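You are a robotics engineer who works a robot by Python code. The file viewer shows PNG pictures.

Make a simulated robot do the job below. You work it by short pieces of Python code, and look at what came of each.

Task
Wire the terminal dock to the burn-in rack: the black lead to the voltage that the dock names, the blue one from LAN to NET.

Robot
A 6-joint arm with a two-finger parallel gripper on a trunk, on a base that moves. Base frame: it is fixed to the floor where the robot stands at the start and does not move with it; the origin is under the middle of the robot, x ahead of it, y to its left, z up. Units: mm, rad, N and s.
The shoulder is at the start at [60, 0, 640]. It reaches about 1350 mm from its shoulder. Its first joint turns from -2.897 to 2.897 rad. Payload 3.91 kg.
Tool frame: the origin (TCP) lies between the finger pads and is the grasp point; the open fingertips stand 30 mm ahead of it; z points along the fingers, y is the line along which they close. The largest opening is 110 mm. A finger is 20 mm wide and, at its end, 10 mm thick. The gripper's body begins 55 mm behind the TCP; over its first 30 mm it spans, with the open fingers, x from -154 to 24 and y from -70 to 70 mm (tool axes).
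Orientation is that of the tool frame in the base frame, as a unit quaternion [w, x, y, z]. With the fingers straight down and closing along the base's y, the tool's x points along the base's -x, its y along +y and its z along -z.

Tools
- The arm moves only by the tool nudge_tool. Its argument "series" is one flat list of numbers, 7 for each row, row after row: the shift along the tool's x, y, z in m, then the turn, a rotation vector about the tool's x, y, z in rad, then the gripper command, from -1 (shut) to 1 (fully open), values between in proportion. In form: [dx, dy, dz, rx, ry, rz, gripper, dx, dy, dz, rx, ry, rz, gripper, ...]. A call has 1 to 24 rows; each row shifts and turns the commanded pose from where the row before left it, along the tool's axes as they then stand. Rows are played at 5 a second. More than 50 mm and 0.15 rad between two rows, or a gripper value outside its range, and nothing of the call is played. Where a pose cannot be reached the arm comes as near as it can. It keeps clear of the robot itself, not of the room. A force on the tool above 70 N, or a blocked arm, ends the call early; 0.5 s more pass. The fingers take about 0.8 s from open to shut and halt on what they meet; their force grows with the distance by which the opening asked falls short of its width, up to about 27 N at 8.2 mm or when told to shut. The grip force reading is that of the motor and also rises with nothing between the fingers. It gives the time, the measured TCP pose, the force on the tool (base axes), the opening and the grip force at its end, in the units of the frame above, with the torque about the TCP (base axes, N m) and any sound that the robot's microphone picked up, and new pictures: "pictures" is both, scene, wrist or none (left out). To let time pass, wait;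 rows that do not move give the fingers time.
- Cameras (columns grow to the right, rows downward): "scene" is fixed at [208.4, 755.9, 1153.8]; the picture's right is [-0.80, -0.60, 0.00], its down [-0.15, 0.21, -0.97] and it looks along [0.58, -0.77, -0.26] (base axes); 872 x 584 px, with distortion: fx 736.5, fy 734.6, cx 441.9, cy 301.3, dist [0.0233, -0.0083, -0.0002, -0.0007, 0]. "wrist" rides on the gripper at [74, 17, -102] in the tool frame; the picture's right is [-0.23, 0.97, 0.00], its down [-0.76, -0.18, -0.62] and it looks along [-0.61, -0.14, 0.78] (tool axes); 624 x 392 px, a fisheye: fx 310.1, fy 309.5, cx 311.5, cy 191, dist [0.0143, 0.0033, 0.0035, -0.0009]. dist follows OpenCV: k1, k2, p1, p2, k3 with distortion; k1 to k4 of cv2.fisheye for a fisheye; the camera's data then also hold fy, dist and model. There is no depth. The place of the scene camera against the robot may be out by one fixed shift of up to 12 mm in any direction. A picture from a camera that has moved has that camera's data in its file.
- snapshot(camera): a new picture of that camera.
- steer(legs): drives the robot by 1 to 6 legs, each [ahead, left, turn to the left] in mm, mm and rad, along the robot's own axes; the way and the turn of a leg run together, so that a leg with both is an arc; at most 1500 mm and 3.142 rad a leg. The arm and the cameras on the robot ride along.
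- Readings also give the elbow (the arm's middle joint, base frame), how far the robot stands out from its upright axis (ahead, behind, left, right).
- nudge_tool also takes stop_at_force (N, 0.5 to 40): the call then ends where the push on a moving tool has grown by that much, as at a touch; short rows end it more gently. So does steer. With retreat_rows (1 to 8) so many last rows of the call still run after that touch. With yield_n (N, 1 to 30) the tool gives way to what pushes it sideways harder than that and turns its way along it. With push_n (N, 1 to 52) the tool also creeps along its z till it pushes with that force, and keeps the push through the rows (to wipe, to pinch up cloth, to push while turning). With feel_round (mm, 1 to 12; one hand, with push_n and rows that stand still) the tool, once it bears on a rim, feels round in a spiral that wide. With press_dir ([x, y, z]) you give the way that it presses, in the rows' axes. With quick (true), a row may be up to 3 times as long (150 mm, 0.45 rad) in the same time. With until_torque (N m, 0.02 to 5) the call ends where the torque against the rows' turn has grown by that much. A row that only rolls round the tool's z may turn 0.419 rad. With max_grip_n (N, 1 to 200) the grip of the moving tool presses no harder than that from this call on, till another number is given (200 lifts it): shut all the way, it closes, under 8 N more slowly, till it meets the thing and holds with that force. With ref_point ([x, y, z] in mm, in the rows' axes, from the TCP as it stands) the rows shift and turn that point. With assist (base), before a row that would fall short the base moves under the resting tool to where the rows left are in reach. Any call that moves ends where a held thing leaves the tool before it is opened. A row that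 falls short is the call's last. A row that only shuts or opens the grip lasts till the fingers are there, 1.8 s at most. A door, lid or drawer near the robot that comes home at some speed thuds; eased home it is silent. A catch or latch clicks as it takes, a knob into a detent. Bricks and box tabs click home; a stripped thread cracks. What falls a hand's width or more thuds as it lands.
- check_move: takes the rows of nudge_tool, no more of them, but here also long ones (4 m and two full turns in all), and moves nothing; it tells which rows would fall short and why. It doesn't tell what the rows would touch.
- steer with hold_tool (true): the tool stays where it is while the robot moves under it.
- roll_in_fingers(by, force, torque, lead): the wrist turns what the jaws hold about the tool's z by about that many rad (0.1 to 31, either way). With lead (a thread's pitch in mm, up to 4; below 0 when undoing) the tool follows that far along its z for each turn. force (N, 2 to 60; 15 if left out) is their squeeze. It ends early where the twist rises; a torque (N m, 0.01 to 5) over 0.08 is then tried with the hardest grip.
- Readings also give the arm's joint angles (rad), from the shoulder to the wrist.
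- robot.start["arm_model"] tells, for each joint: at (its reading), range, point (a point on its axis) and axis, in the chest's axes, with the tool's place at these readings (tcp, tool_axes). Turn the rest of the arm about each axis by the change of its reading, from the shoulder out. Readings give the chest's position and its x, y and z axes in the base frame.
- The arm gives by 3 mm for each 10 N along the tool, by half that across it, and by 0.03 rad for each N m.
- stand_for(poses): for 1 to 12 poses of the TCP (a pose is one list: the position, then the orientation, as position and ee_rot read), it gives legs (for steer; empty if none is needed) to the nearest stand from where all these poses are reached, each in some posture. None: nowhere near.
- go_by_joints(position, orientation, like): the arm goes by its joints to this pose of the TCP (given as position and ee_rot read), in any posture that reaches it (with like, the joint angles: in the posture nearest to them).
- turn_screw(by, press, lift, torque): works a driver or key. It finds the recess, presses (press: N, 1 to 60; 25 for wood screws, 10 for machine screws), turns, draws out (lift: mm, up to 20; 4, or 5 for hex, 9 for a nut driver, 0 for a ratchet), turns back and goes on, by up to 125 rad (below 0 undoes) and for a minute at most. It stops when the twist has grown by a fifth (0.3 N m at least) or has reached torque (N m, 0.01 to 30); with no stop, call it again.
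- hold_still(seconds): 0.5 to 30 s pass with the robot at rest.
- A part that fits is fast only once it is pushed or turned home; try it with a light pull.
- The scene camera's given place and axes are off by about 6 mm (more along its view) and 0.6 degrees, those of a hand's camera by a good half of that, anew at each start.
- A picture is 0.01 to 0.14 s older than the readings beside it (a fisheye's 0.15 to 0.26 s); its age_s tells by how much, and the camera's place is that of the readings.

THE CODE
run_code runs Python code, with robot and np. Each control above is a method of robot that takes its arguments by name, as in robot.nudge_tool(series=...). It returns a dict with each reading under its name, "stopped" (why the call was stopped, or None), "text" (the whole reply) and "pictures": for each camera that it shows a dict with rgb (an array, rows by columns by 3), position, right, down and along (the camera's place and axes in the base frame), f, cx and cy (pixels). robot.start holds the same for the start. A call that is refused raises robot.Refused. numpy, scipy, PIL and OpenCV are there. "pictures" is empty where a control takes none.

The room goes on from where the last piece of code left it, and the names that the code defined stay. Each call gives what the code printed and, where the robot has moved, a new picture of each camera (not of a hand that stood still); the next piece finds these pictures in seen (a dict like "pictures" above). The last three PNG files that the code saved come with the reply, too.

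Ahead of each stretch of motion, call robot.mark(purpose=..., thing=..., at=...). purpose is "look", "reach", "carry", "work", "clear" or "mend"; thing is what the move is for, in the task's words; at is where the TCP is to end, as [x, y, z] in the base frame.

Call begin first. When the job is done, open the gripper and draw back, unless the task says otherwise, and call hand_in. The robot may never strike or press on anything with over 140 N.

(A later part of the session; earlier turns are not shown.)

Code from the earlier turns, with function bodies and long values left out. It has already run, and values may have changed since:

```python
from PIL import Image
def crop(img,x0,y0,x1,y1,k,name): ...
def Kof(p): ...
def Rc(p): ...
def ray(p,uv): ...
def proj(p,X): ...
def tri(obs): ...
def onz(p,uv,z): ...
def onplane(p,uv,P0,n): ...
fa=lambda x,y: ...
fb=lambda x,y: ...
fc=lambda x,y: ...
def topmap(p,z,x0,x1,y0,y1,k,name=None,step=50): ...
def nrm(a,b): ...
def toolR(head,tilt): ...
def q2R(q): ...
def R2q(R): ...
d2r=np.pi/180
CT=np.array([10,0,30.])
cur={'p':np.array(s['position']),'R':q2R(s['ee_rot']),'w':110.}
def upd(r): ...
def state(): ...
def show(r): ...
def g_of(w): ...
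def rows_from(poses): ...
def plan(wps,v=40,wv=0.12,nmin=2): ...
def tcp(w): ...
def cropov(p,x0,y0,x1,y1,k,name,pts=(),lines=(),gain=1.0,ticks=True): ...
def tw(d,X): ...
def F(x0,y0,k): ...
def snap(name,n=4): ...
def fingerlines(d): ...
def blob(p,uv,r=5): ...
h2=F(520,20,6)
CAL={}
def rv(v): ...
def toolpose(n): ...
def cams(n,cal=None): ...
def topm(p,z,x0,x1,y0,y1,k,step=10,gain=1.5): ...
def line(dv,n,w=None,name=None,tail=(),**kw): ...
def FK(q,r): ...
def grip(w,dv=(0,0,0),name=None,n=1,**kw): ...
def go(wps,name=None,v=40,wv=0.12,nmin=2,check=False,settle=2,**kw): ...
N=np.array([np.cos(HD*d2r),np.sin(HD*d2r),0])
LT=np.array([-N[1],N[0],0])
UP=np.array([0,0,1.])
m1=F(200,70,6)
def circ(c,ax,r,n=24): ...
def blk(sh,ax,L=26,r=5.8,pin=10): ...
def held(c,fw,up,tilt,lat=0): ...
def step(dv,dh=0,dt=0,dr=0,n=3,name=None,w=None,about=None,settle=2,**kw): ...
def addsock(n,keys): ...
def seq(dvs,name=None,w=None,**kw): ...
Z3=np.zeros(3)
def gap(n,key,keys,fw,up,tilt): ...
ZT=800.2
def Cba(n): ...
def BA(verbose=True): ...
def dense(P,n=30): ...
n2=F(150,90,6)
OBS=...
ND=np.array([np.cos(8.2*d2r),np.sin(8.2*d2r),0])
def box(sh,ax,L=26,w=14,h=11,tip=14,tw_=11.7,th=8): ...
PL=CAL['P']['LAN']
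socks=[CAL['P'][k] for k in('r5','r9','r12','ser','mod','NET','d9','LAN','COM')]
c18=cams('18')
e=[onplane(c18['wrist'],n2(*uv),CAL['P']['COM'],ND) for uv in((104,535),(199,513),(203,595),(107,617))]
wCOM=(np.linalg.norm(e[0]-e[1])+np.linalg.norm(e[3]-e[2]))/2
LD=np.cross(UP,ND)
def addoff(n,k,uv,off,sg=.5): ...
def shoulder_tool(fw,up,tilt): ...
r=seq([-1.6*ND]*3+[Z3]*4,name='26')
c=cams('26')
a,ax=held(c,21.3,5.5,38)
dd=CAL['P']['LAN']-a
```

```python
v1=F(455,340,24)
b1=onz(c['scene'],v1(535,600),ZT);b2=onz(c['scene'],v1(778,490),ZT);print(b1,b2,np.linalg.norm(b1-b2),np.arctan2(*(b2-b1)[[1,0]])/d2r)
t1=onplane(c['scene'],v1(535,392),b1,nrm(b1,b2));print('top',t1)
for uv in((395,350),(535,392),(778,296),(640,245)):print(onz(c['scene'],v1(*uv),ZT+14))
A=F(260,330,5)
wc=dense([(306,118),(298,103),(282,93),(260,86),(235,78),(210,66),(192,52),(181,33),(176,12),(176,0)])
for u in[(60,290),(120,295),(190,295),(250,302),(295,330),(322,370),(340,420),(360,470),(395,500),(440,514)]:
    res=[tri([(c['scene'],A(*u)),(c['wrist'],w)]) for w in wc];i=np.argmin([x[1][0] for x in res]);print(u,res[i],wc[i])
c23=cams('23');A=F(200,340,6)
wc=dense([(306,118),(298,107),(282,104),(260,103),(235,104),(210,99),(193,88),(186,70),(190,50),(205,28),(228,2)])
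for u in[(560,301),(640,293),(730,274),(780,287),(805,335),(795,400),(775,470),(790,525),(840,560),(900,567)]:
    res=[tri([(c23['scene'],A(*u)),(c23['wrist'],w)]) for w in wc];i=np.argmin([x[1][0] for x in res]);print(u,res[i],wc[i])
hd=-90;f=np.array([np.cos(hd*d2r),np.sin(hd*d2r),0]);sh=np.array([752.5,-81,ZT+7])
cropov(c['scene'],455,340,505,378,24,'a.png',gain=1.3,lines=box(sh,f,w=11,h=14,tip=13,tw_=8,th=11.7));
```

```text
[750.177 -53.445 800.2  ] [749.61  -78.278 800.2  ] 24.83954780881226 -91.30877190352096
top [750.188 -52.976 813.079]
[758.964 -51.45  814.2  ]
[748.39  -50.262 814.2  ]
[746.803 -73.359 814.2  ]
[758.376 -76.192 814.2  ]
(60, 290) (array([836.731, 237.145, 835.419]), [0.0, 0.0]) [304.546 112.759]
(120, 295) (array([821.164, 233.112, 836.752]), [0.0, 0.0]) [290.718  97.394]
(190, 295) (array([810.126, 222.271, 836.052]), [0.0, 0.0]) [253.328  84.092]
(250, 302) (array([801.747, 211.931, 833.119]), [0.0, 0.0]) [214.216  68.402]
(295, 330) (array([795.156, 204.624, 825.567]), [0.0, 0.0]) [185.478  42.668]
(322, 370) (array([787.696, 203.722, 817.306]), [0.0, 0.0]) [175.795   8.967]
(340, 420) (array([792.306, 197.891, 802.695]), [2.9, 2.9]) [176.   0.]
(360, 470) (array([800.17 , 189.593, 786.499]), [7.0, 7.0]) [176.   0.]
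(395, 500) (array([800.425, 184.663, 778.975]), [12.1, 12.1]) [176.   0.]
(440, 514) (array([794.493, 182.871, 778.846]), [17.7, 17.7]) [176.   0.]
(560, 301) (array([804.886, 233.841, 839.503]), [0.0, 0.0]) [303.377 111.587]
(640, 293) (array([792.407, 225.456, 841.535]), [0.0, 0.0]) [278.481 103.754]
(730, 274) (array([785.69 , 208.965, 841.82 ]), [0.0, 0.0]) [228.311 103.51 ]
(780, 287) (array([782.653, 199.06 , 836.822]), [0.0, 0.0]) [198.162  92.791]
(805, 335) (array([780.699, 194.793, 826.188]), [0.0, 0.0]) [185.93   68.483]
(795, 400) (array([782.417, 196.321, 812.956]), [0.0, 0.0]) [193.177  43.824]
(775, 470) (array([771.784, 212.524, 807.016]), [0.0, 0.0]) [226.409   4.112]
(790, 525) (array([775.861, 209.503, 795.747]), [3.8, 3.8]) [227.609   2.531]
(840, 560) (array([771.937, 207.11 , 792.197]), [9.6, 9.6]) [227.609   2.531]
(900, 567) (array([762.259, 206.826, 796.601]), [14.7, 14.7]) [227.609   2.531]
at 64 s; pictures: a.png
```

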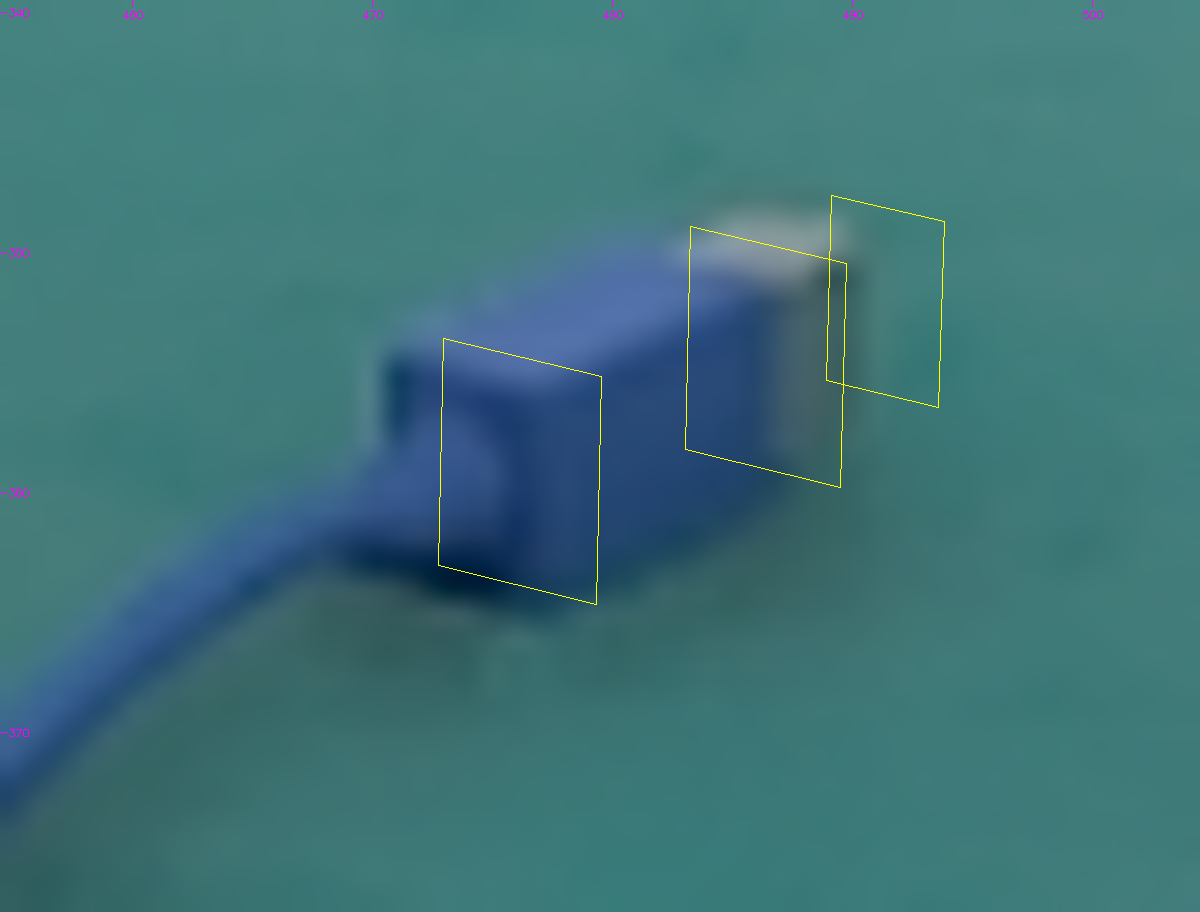

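```python
robot.mark(purpose='clear',thing='blue lead, plug in the dock',at=tcp([842,234,868,8,38]))
r=grip(27,n=0)
robot.mark(purpose='reach',thing='blue lead, free plug',at=tcp([767,-63,815,-90,38]))
wp=[[842,234,868,6,38,27],[795,110,895,-42,38,27],[765,-52,832,-90,38,27]]
go(wp,check=True,v=34)
r=go(wp,'27',v=34)
c=cams('27');sh=np.array([754.5,-78,ZT+7])
cropov(c['wrist'],220,50,380,190,7,'a.png',lines=box(sh,f,w=11,h=14,tip=13,tw_=8,th=11.7)+fingerlines(c),gain=1.5)
cropov(c['scene'],440,310,520,380,14,'b.png',lines=box(sh,f,w=11,h=14,tip=13,tw_=8,th=11.7)+fingerlines(c),gain=1.3)
cropov(c['scene'],190,320,410,450,6,'c.png',gain=1.6);
```

```text
t 65.2 C [864.424 239.068 829.757] head 8.38 tilt 38.29 roll 0.01 F [-0.5, -0.1, 0.5] T [0.02, 0.02, 0.03] w 26.9 gf 0.1 stop None
    mean force: [-0.26, -0.42, -0.56]
    joint angles: [-0.318, 0.229, 0.0, 1.765, -0.227, 0.494, 0.337]
    joints allow a turn about the tool's z of: [2.618, -3.316]
20 every row is in reach
t 69.8 C [761.233 -54.035 831.784] head -90.15 tilt 37.90 roll 0.31 F [0.0, 0.6, 0.1] T [-0.04, 0.02, 0.02] w 26.9 gf 0.1 stop None
    mean force: [0.12, -0.67, -0.09]
    joint angles: [-0.119, 0.232, 0.0, 1.752, -0.682, 1.311, 1.929]
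    joints allow a turn about the tool's z of: [1.047, -4.887]
at 70 s; pictures: scene, wrist, a.png, b.png, c.png
```

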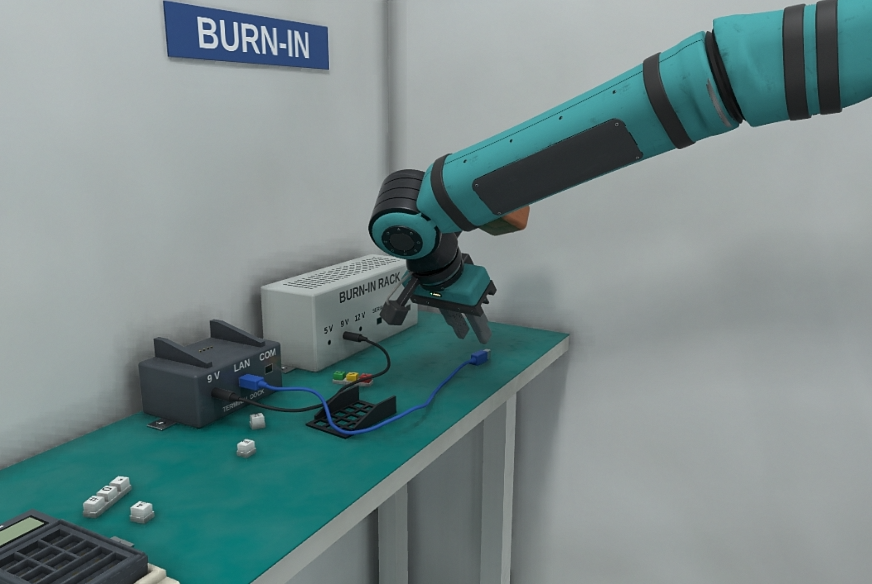

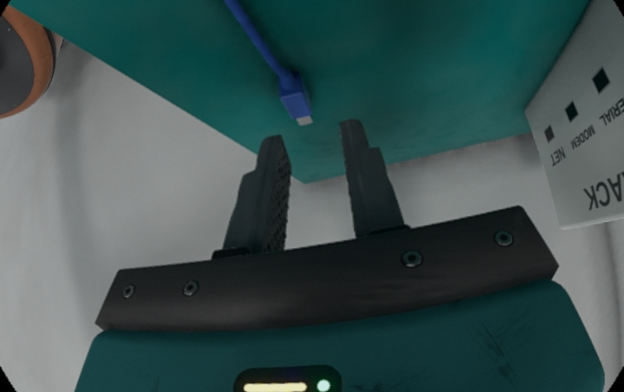

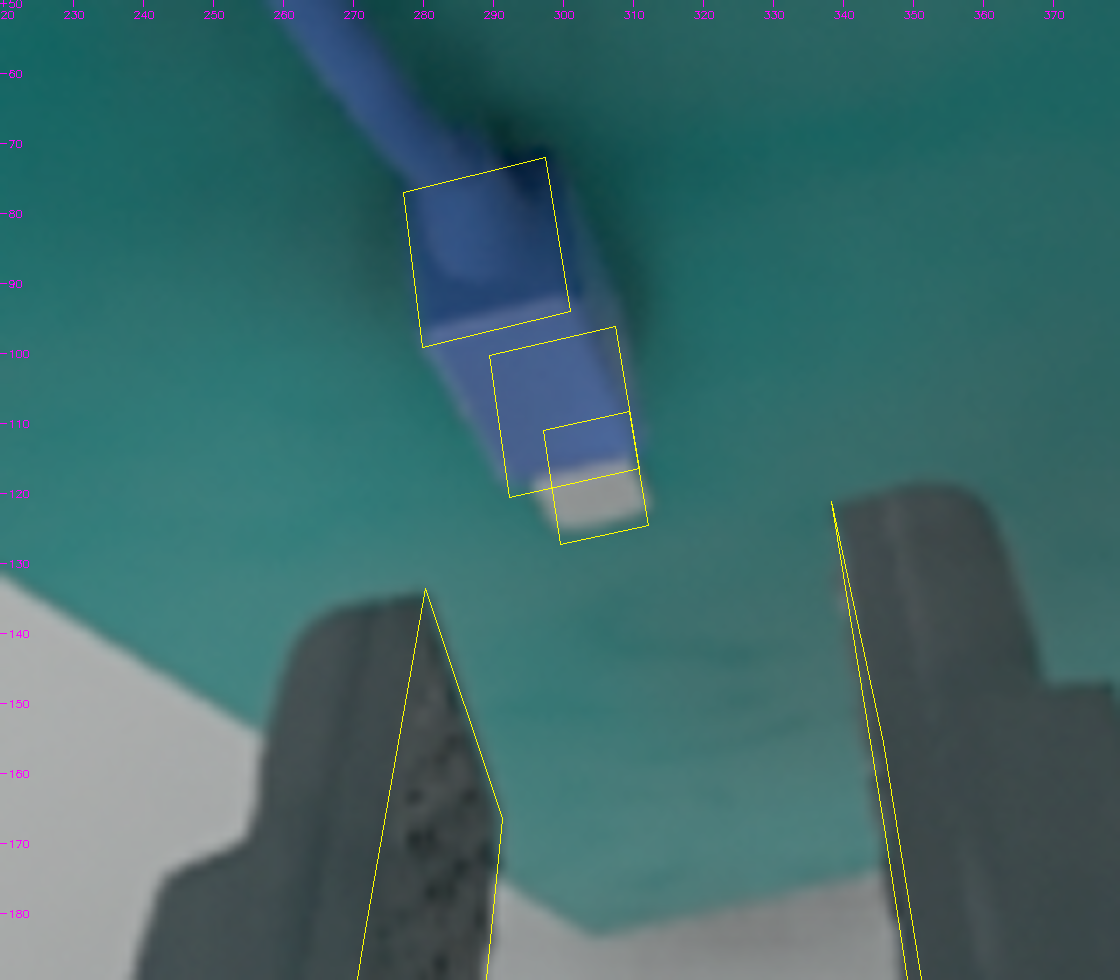

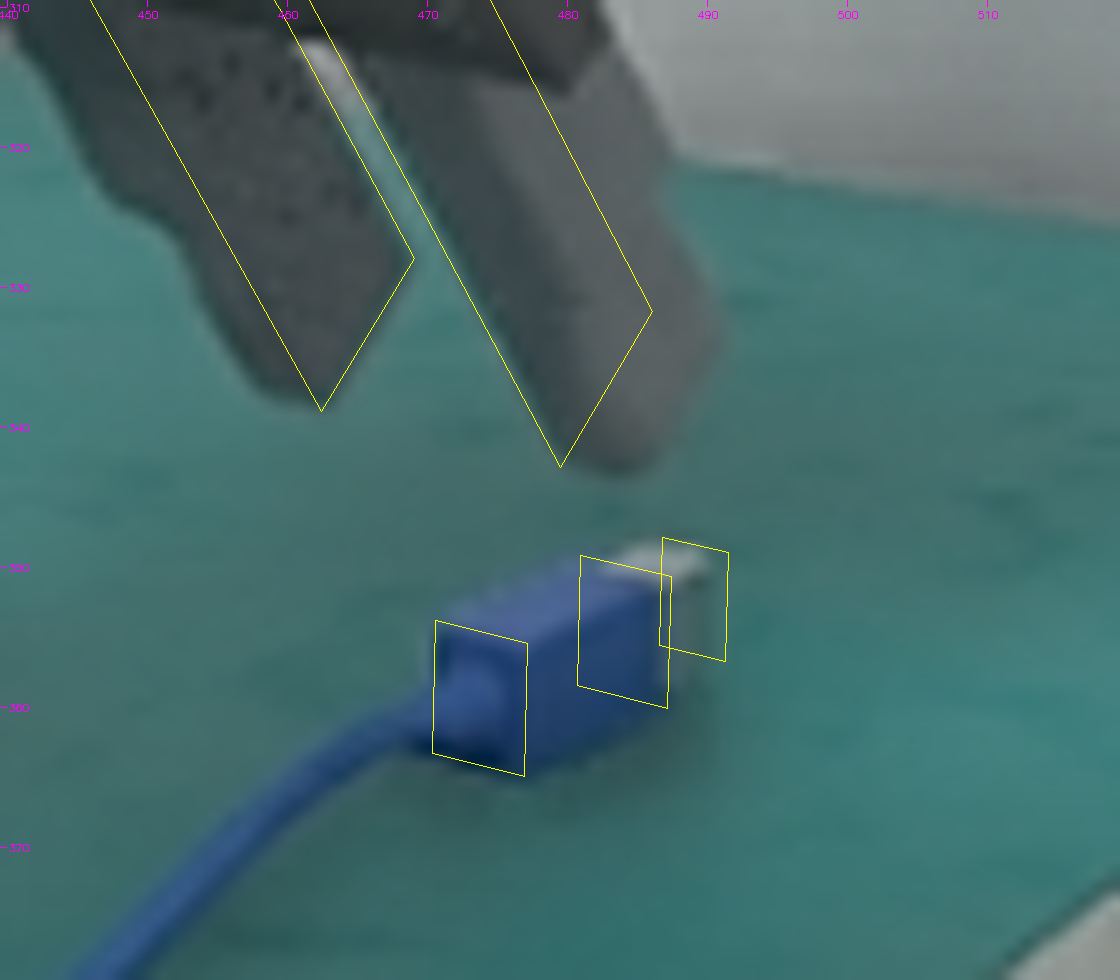

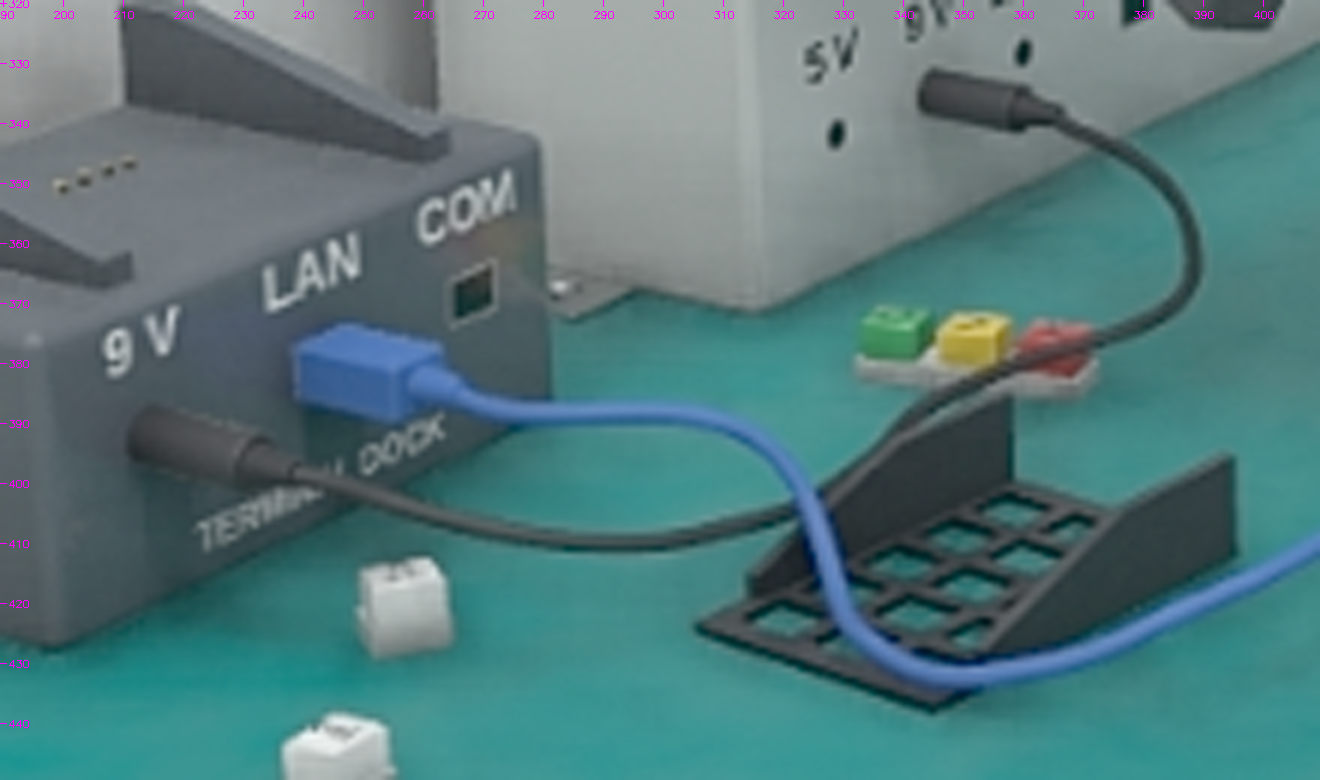

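```python
w2=cams('2')['wrist']
for uv in((467,326),(527,269),(559,338),(497,392)):
    e=onplane(w2,h2(*uv),CAL['P']['NET'],N)-CAL['P']['NET'];print('NET corner',e@LT,e[2])
l=np.cross(UP,f)
robot.mark(purpose='mend',thing='blue lead, free plug: roll it back flat',at=tcp([752,-62,802,-90,38]))
dv=np.array([767.4,-62,817])-Cba('27');print(dv)
r=step(dv,dh=0.1,dt=0.1,dr=-0.3,n=3,name='28')
c=cams('28');print(Cba('28'))
cropov(c['wrist'],220,60,360,180,8,'a.png',lines=box(sh,f,w=11,h=14,tip=13,tw_=8,th=11.7)+fingerlines(c),gain=1.6)
cropov(c['scene'],440,310,520,380,14,'b.png',lines=box(sh,f,w=11,h=14,tip=13,tw_=8,th=11.7)+fingerlines(c),gain=1.3);
```

```text
NET corner -6.2835230016340775 -4.529979265976863
NET corner 7.029285881999897 -4.698333147201652
NET corner 6.693583079372181 4.682491384948776
NET corner -6.47923473807188 4.805069548061056
[  6.382  -8.257 -15.551]
t 70.9 C [768.321 -60.255 814.627] head -90.18 tilt 38.13 roll -0.28 F [-0.3, 0.0, -0.2] T [0.03, 0.0, 0.01] w 26.9 gf 0.1 stop None
    mean force: [-0.07, 0.0, -0.3]
    joint angles: [-0.108, 0.255, 0.0, 1.758, -0.693, 1.293, 1.934]
    joints allow a turn about the tool's z of: [1.047, -4.887]
[768.379 -60.084 814.893]
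at 71 s; pictures: scene, wrist, a.png, b.png
```

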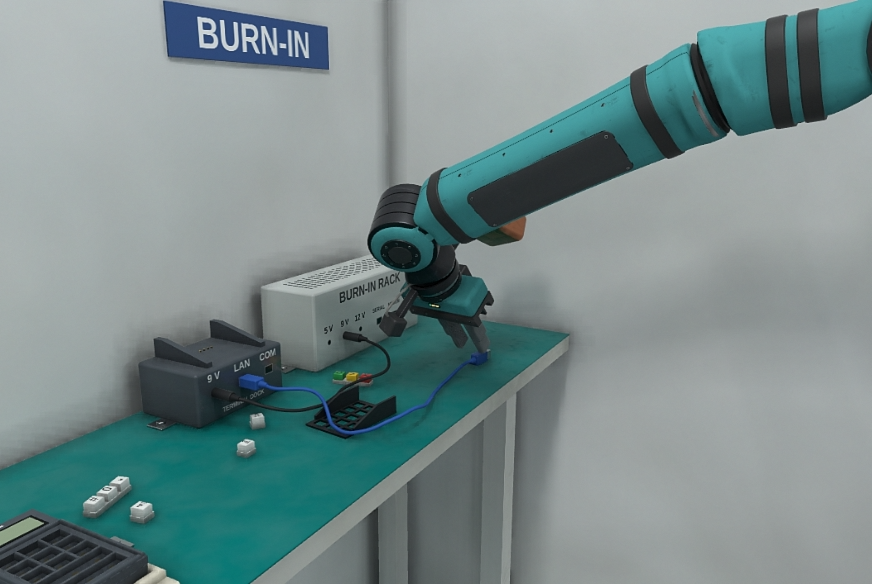

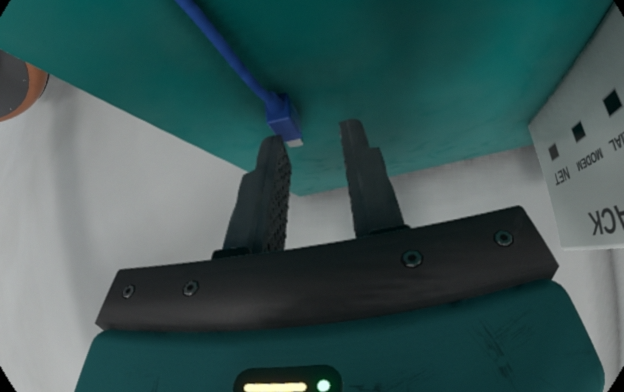

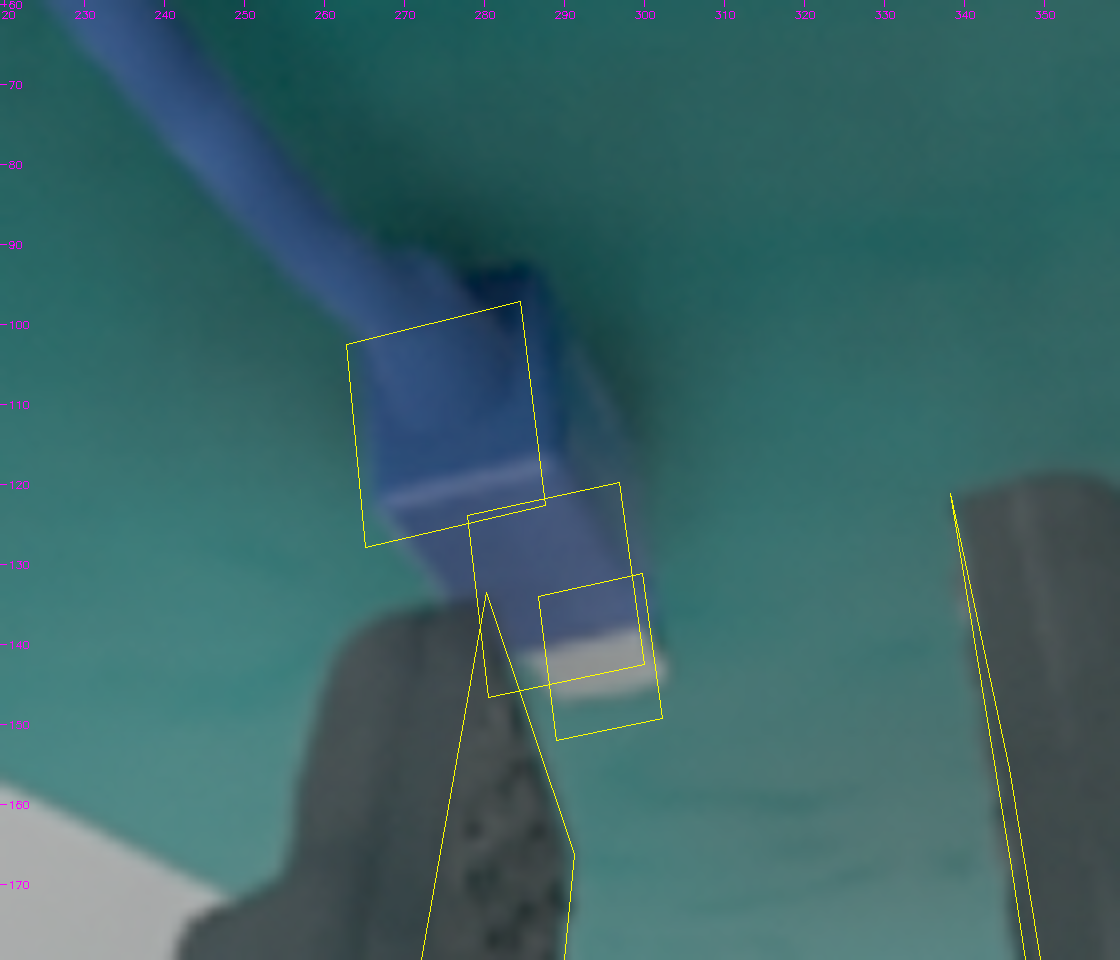

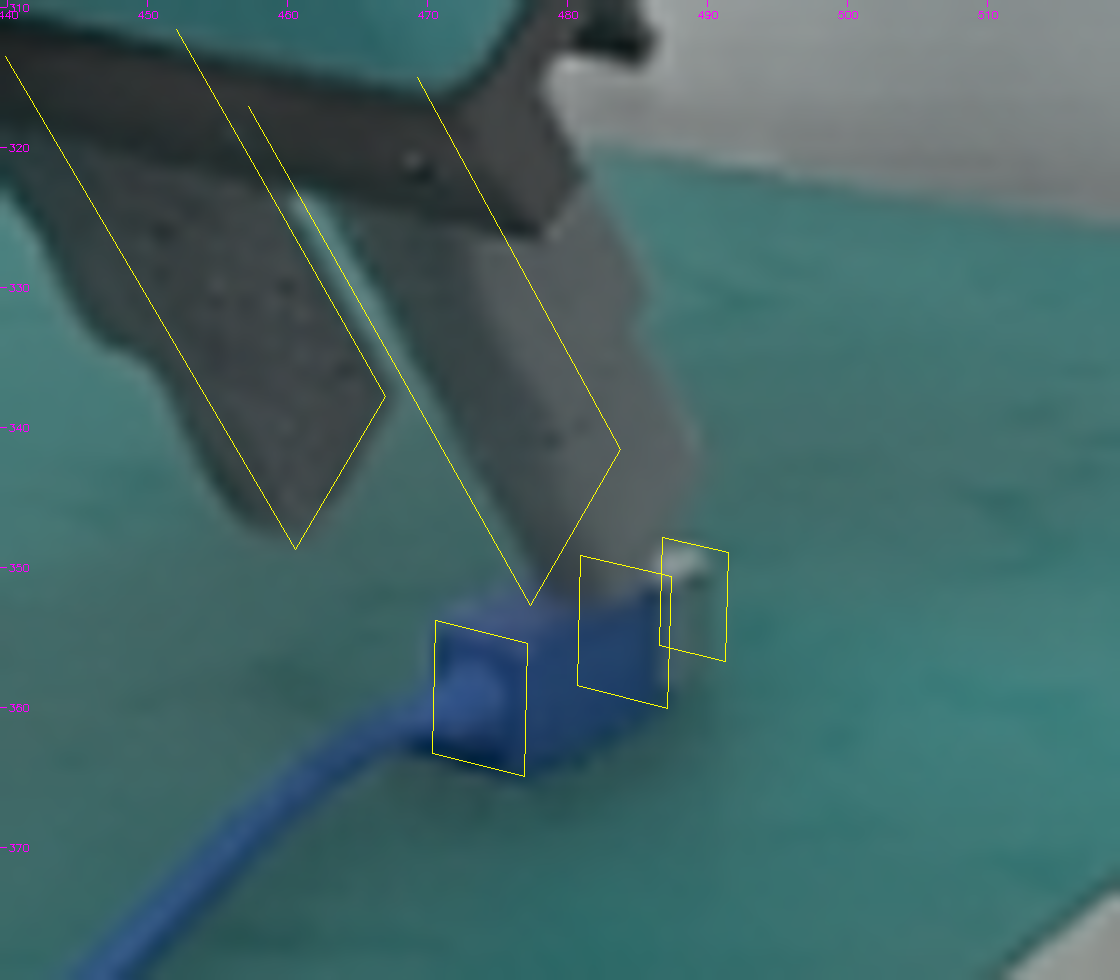

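```python
OBS.append(('27','wrist','corner',F(220,50,7)(592,937),.7))
addsock('27',['NET','mod','ser']);addsock('28',['NET','mod']);BA(False)
y1=F(220,60,8)
for n,pts in(('27',[F(220,50,7)(*u) for u in((421,334),(575,297),(505,487),(645,456))]),('28',[y1(*u) for u in((379,504),(553,461),(505,657),(660,626))])):
    c=cams(n);C=Cba(n);print(n,C,CAL['v'][n])
    for u in pts: print(onz(c['wrist'],u,813.5),onz(c['wrist'],u,813.5)-C)
```

```text
NET [ 2.232 -0.423]; mod [ 2.486 -0.353]; ser [ 2.968 -0.449]; 
NET [ 2.113 -4.132]; mod [ 2.114 -4.984]; 
cost 48.6 scene [ 6.373 -0.871 -6.872 -0.007  0.006 -0.005] wrist [ 1.766 -0.189 -1.515  0.002 -0.003  0.006] f [ 0.879 -0.564]
  res ('28', 'wrist', 'NET') [-0.129  1.355]
  res ('28', 'wrist', 'mod') [0.083 1.705]
27 [760.209 -54.391 832.037] [-0.791 -0.647 -0.514 -0.     0.    -0.001]
[748.426 -51.611 813.5  ] [-11.783   2.779 -18.537]
[759.793 -51.622 813.5  ] [ -0.417   2.769 -18.537]
[748.105 -77.458 813.5  ] [-12.104 -23.067 -18.537]
[759.901 -77.558 813.5  ] [ -0.308 -23.168 -18.537]
28 [767.59  -61.008 815.97 ] [-0.801 -0.916  1.074 -0.    -0.001 -0.001]
[749.668 -51.832 813.5  ] [-17.922   9.176  -2.47 ]
[760.286 -51.518 813.5  ] [-7.304  9.49  -2.47 ]
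[750.094 -77.238 813.5  ] [-17.496 -16.23   -2.47 ]
[760.798 -77.58  813.5  ] [ -6.792 -16.572  -2.47 ]
at 71 s; pictures: none, as the robot has not moved
```

```python
OBS=[o for o in OBS if o[0]!='28']
X=np.array([1.,0,0])
r=seq([-0.8*UP+0.3*X]+[-0.8*UP]*6+[Z3],name='29',stop_at_force=2.5)
c=cams('29');print(Cba('29'))
cropov(c['wrist'],220,60,360,180,8,'a.png',gain=1.6);
```

```text
t 72.3 C [768.576 -62.008 813.946] head -90.13 tilt 38.23 roll -0.38 F [-0.3, -0.7, 1.4] T [-0.01, 0.02, -0.01] w 26.9 gf 0.1 stop stopped in row 4: the force on the tool changed by as much as was asked; the commanded pose now lies on the row's line, as far along as the tool got
    joint angles: [-0.108, 0.257, 0.0, 1.758, -0.693, 1.293, 1.934]
    joints allow a turn about the tool's z of: [1.047, -4.887]
    stopped in row 4: the force on the tool changed by as much as was asked; the commanded pose now lies on the row's line, as far along as the tool got
[768.098 -61.662 814.325]
at 72 s; pictures: scene, wrist, a.png
```

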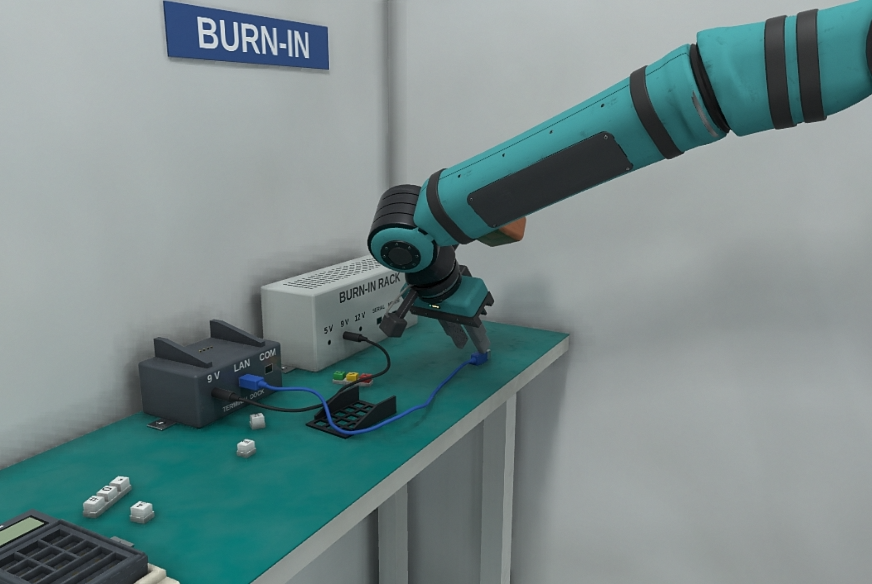

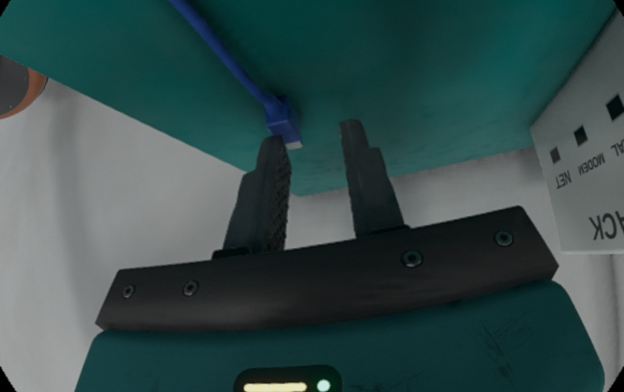

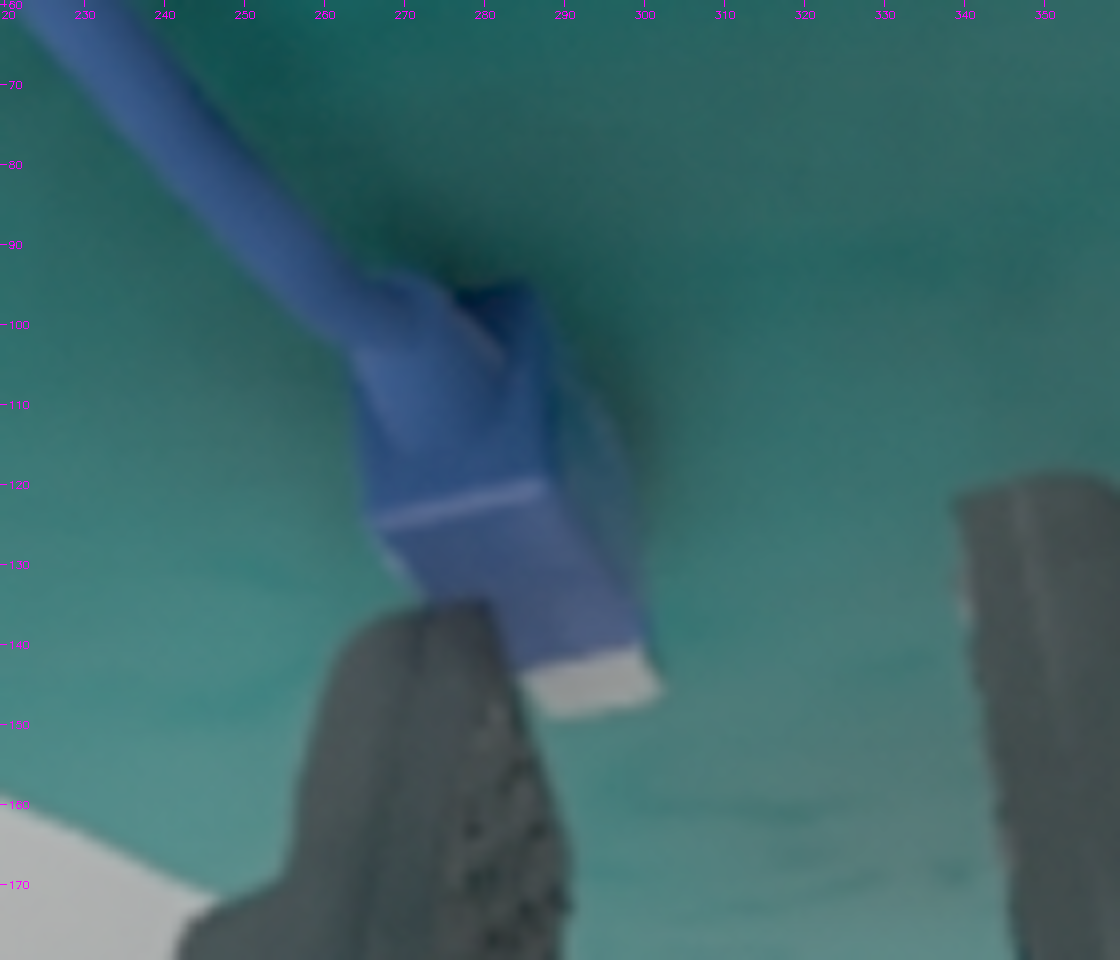

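```python
path=np.array([(0,0),(0,-0.45),(-2,-0.4),(-4,-0.2),(-6,-0.2),(-8,-0.45),(-10,-0.95),(-12,-1.85),(-13.7,-3.0),(-15,-4.5),(-16,-6.2),(-16.6,-8.0),(-17,-10),(-17.3,-11.2)])
r=seq([a*X+b*UP for a,b in np.diff(path,axis=0)]+[Z3]*2,name='30',stop_at_force=14)
c=cams('30');print(Cba('30'))
cropov(c['wrist'],240,70,380,190,8,'a.png',gain=1.6)
cropov(c['scene'],440,310,520,380,14,'b.png',gain=1.3);
```

```text
t 75.4 C [749.845 -61.529 803.617] head -89.97 tilt 38.08 roll 0.08 F [0.2, 0.3, 0.9] T [0.02, -0.03, -0.01] w 26.9 gf 0.1 stop None
    mean force: [0.34, 0.02, -0.08]
    joint angles: [-0.11, 0.232, 0.0, 1.81, -0.696, 1.267, 1.957]
    joints allow a turn about the tool's z of: [1.047, -4.887]
[750.32  -61.219 804.205]
at 75 s; pictures: scene, wrist, a.png, b.png
```

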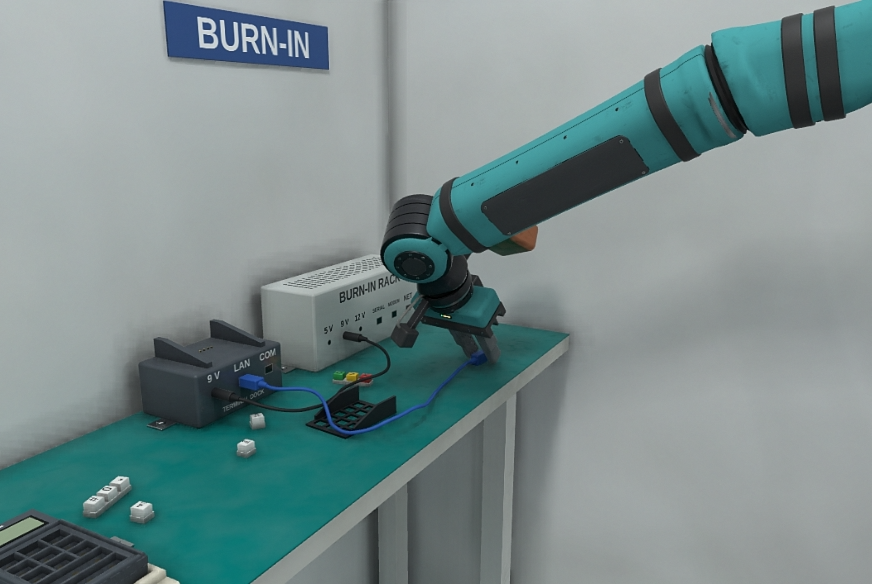

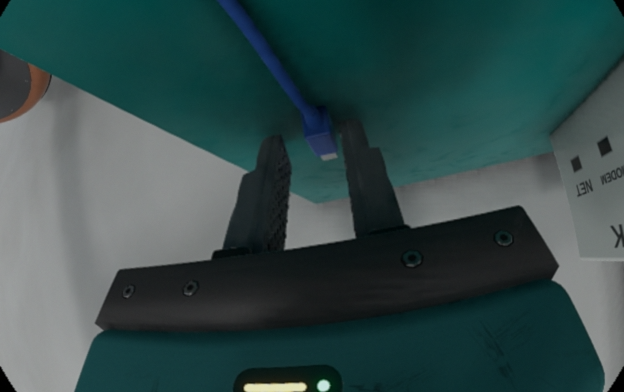

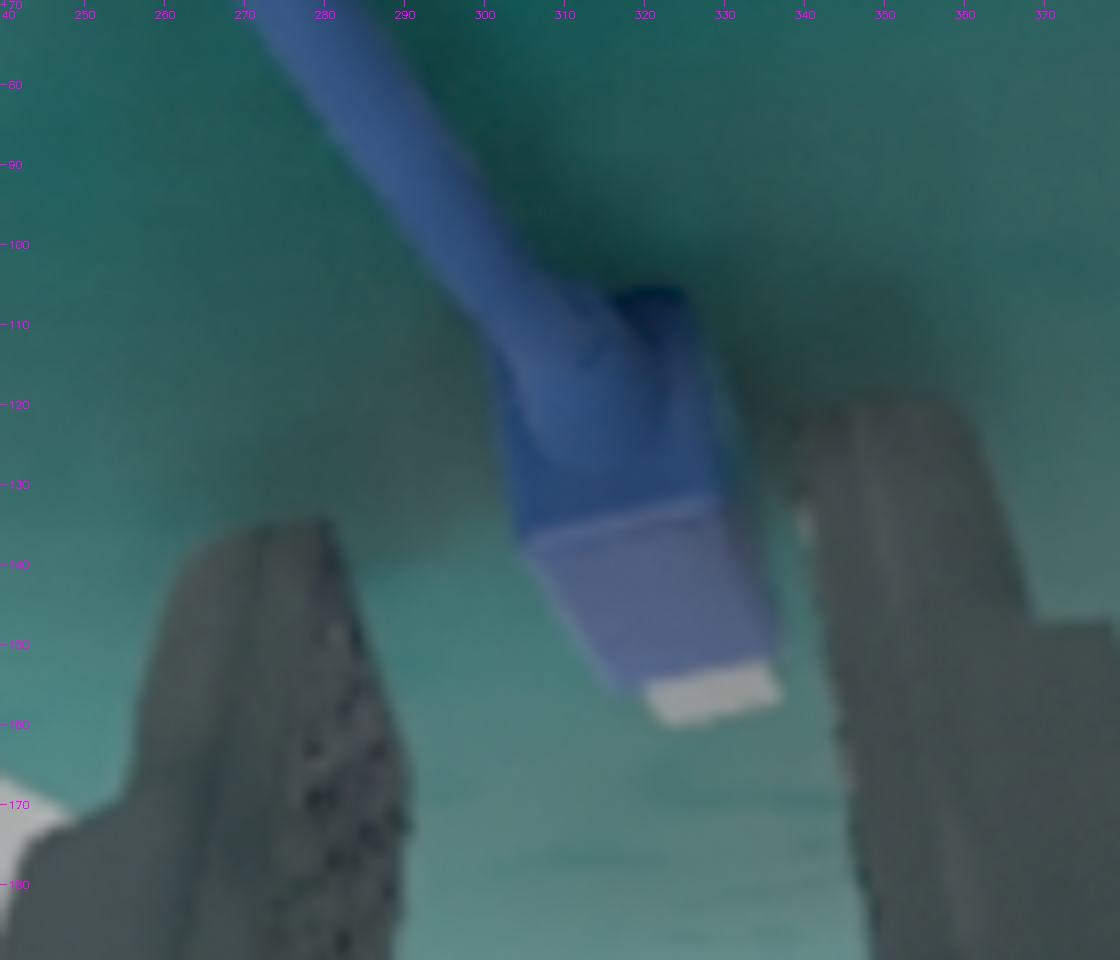

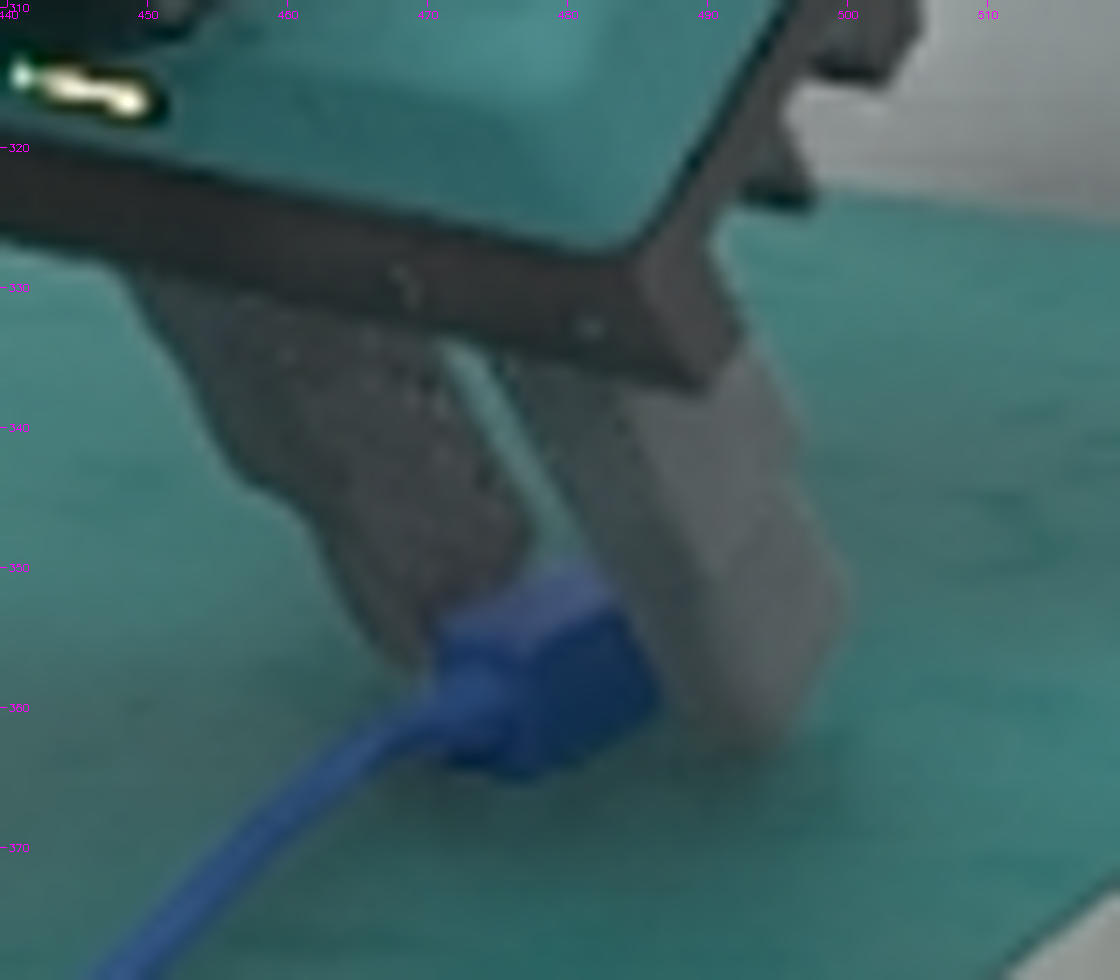

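```python
r=seq([2*X+5*UP,5*X+6*UP,7*X+2*UP,5*X-0.5*UP]+[Z3]*3,name='31')
c=cams('31');print(Cba('31'))
im=[cropov(cams(n)['wrist'],240,80,320,170,8,None,gain=1.7) for n in('29','31')];Image.fromarray(np.hstack(im)).save('a.png')
```

```text
t 76.9 C [769.245 -62.029 816.817] head -89.97 tilt 38.08 roll 0.08 F [-0.5, -0.3, -0.2] T [0.02, 0.01, 0.01] w 26.9 gf 0.0 stop None
    mean force: [0.03, -0.11, 0.09]
    joint angles: [-0.106, 0.255, 0.0, 1.756, -0.691, 1.29, 1.932]
    joints allow a turn about the tool's z of: [1.047, -4.887]
[769.418 -61.791 816.362]
at 77 s; pictures: scene, wrist, a.png
```

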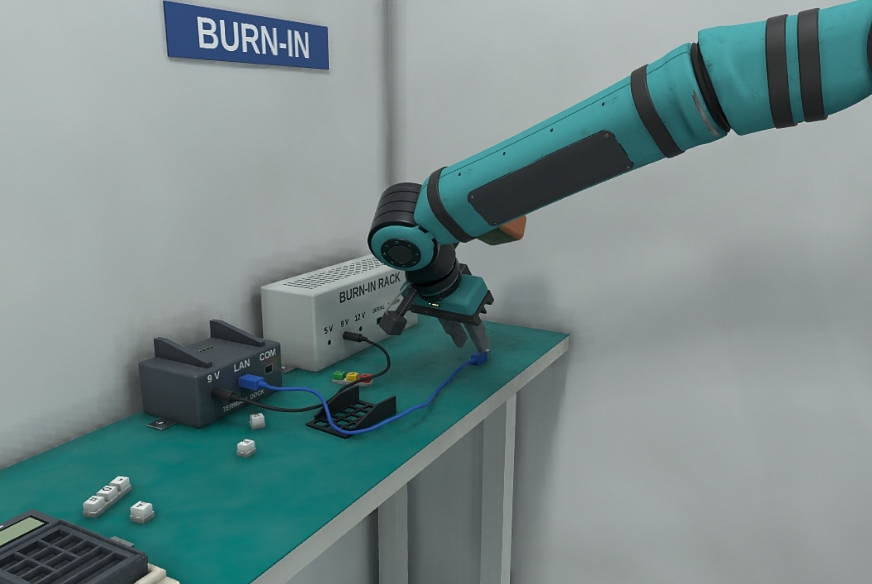

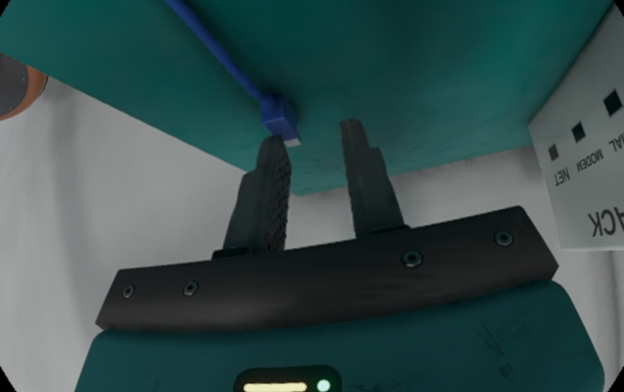

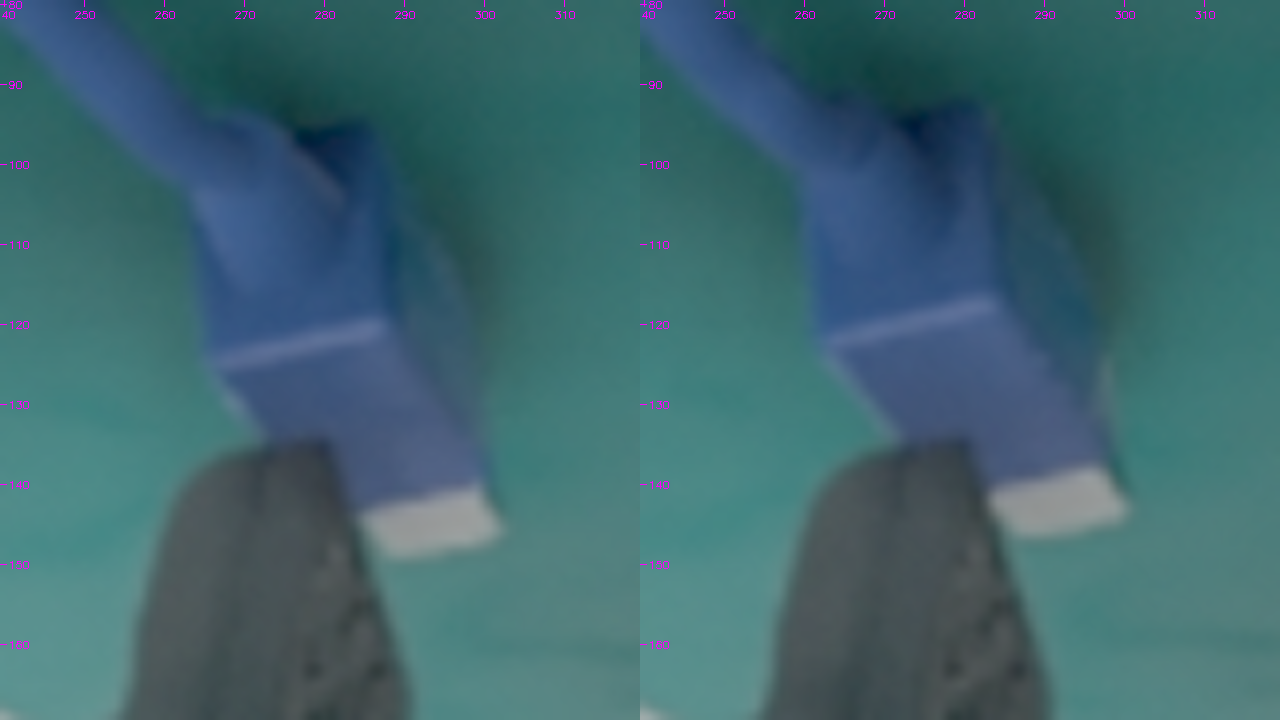

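```python
pd_=[float(x) for x in cur['R'].T@(-UP)]
r=seq([-1.0*UP,-0.5*UP,Z3,Z3]+[-1.0*X]*10+[Z3]*2,name='32',push_n=5,press_dir=pd_)
c=cams('32');print(Cba('32'))
cropov(c['wrist'],240,70,380,190,8,'a.png',gain=1.6)
cropov(c['scene'],440,310,520,380,14,'b.png',gain=1.3);
```

```text
t 80.3 C [759.955 -61.315 814.712] head -90.10 tilt 38.05 roll -0.05 F [-0.3, -0.2, 2.4] T [-0.01, 0.07, -0.02] w 27.1 gf 0.0 stop None
    mean force: [-0.83, 0.07, 3.07]
    joint angles: [-0.108, 0.241, 0.0, 1.777, -0.693, 1.285, 1.939]
    joints allow a turn about the tool's z of: [1.047, -4.887]
[760.095 -61.013 814.414]
at 81 s; pictures: scene, wrist, a.png, b.png
```

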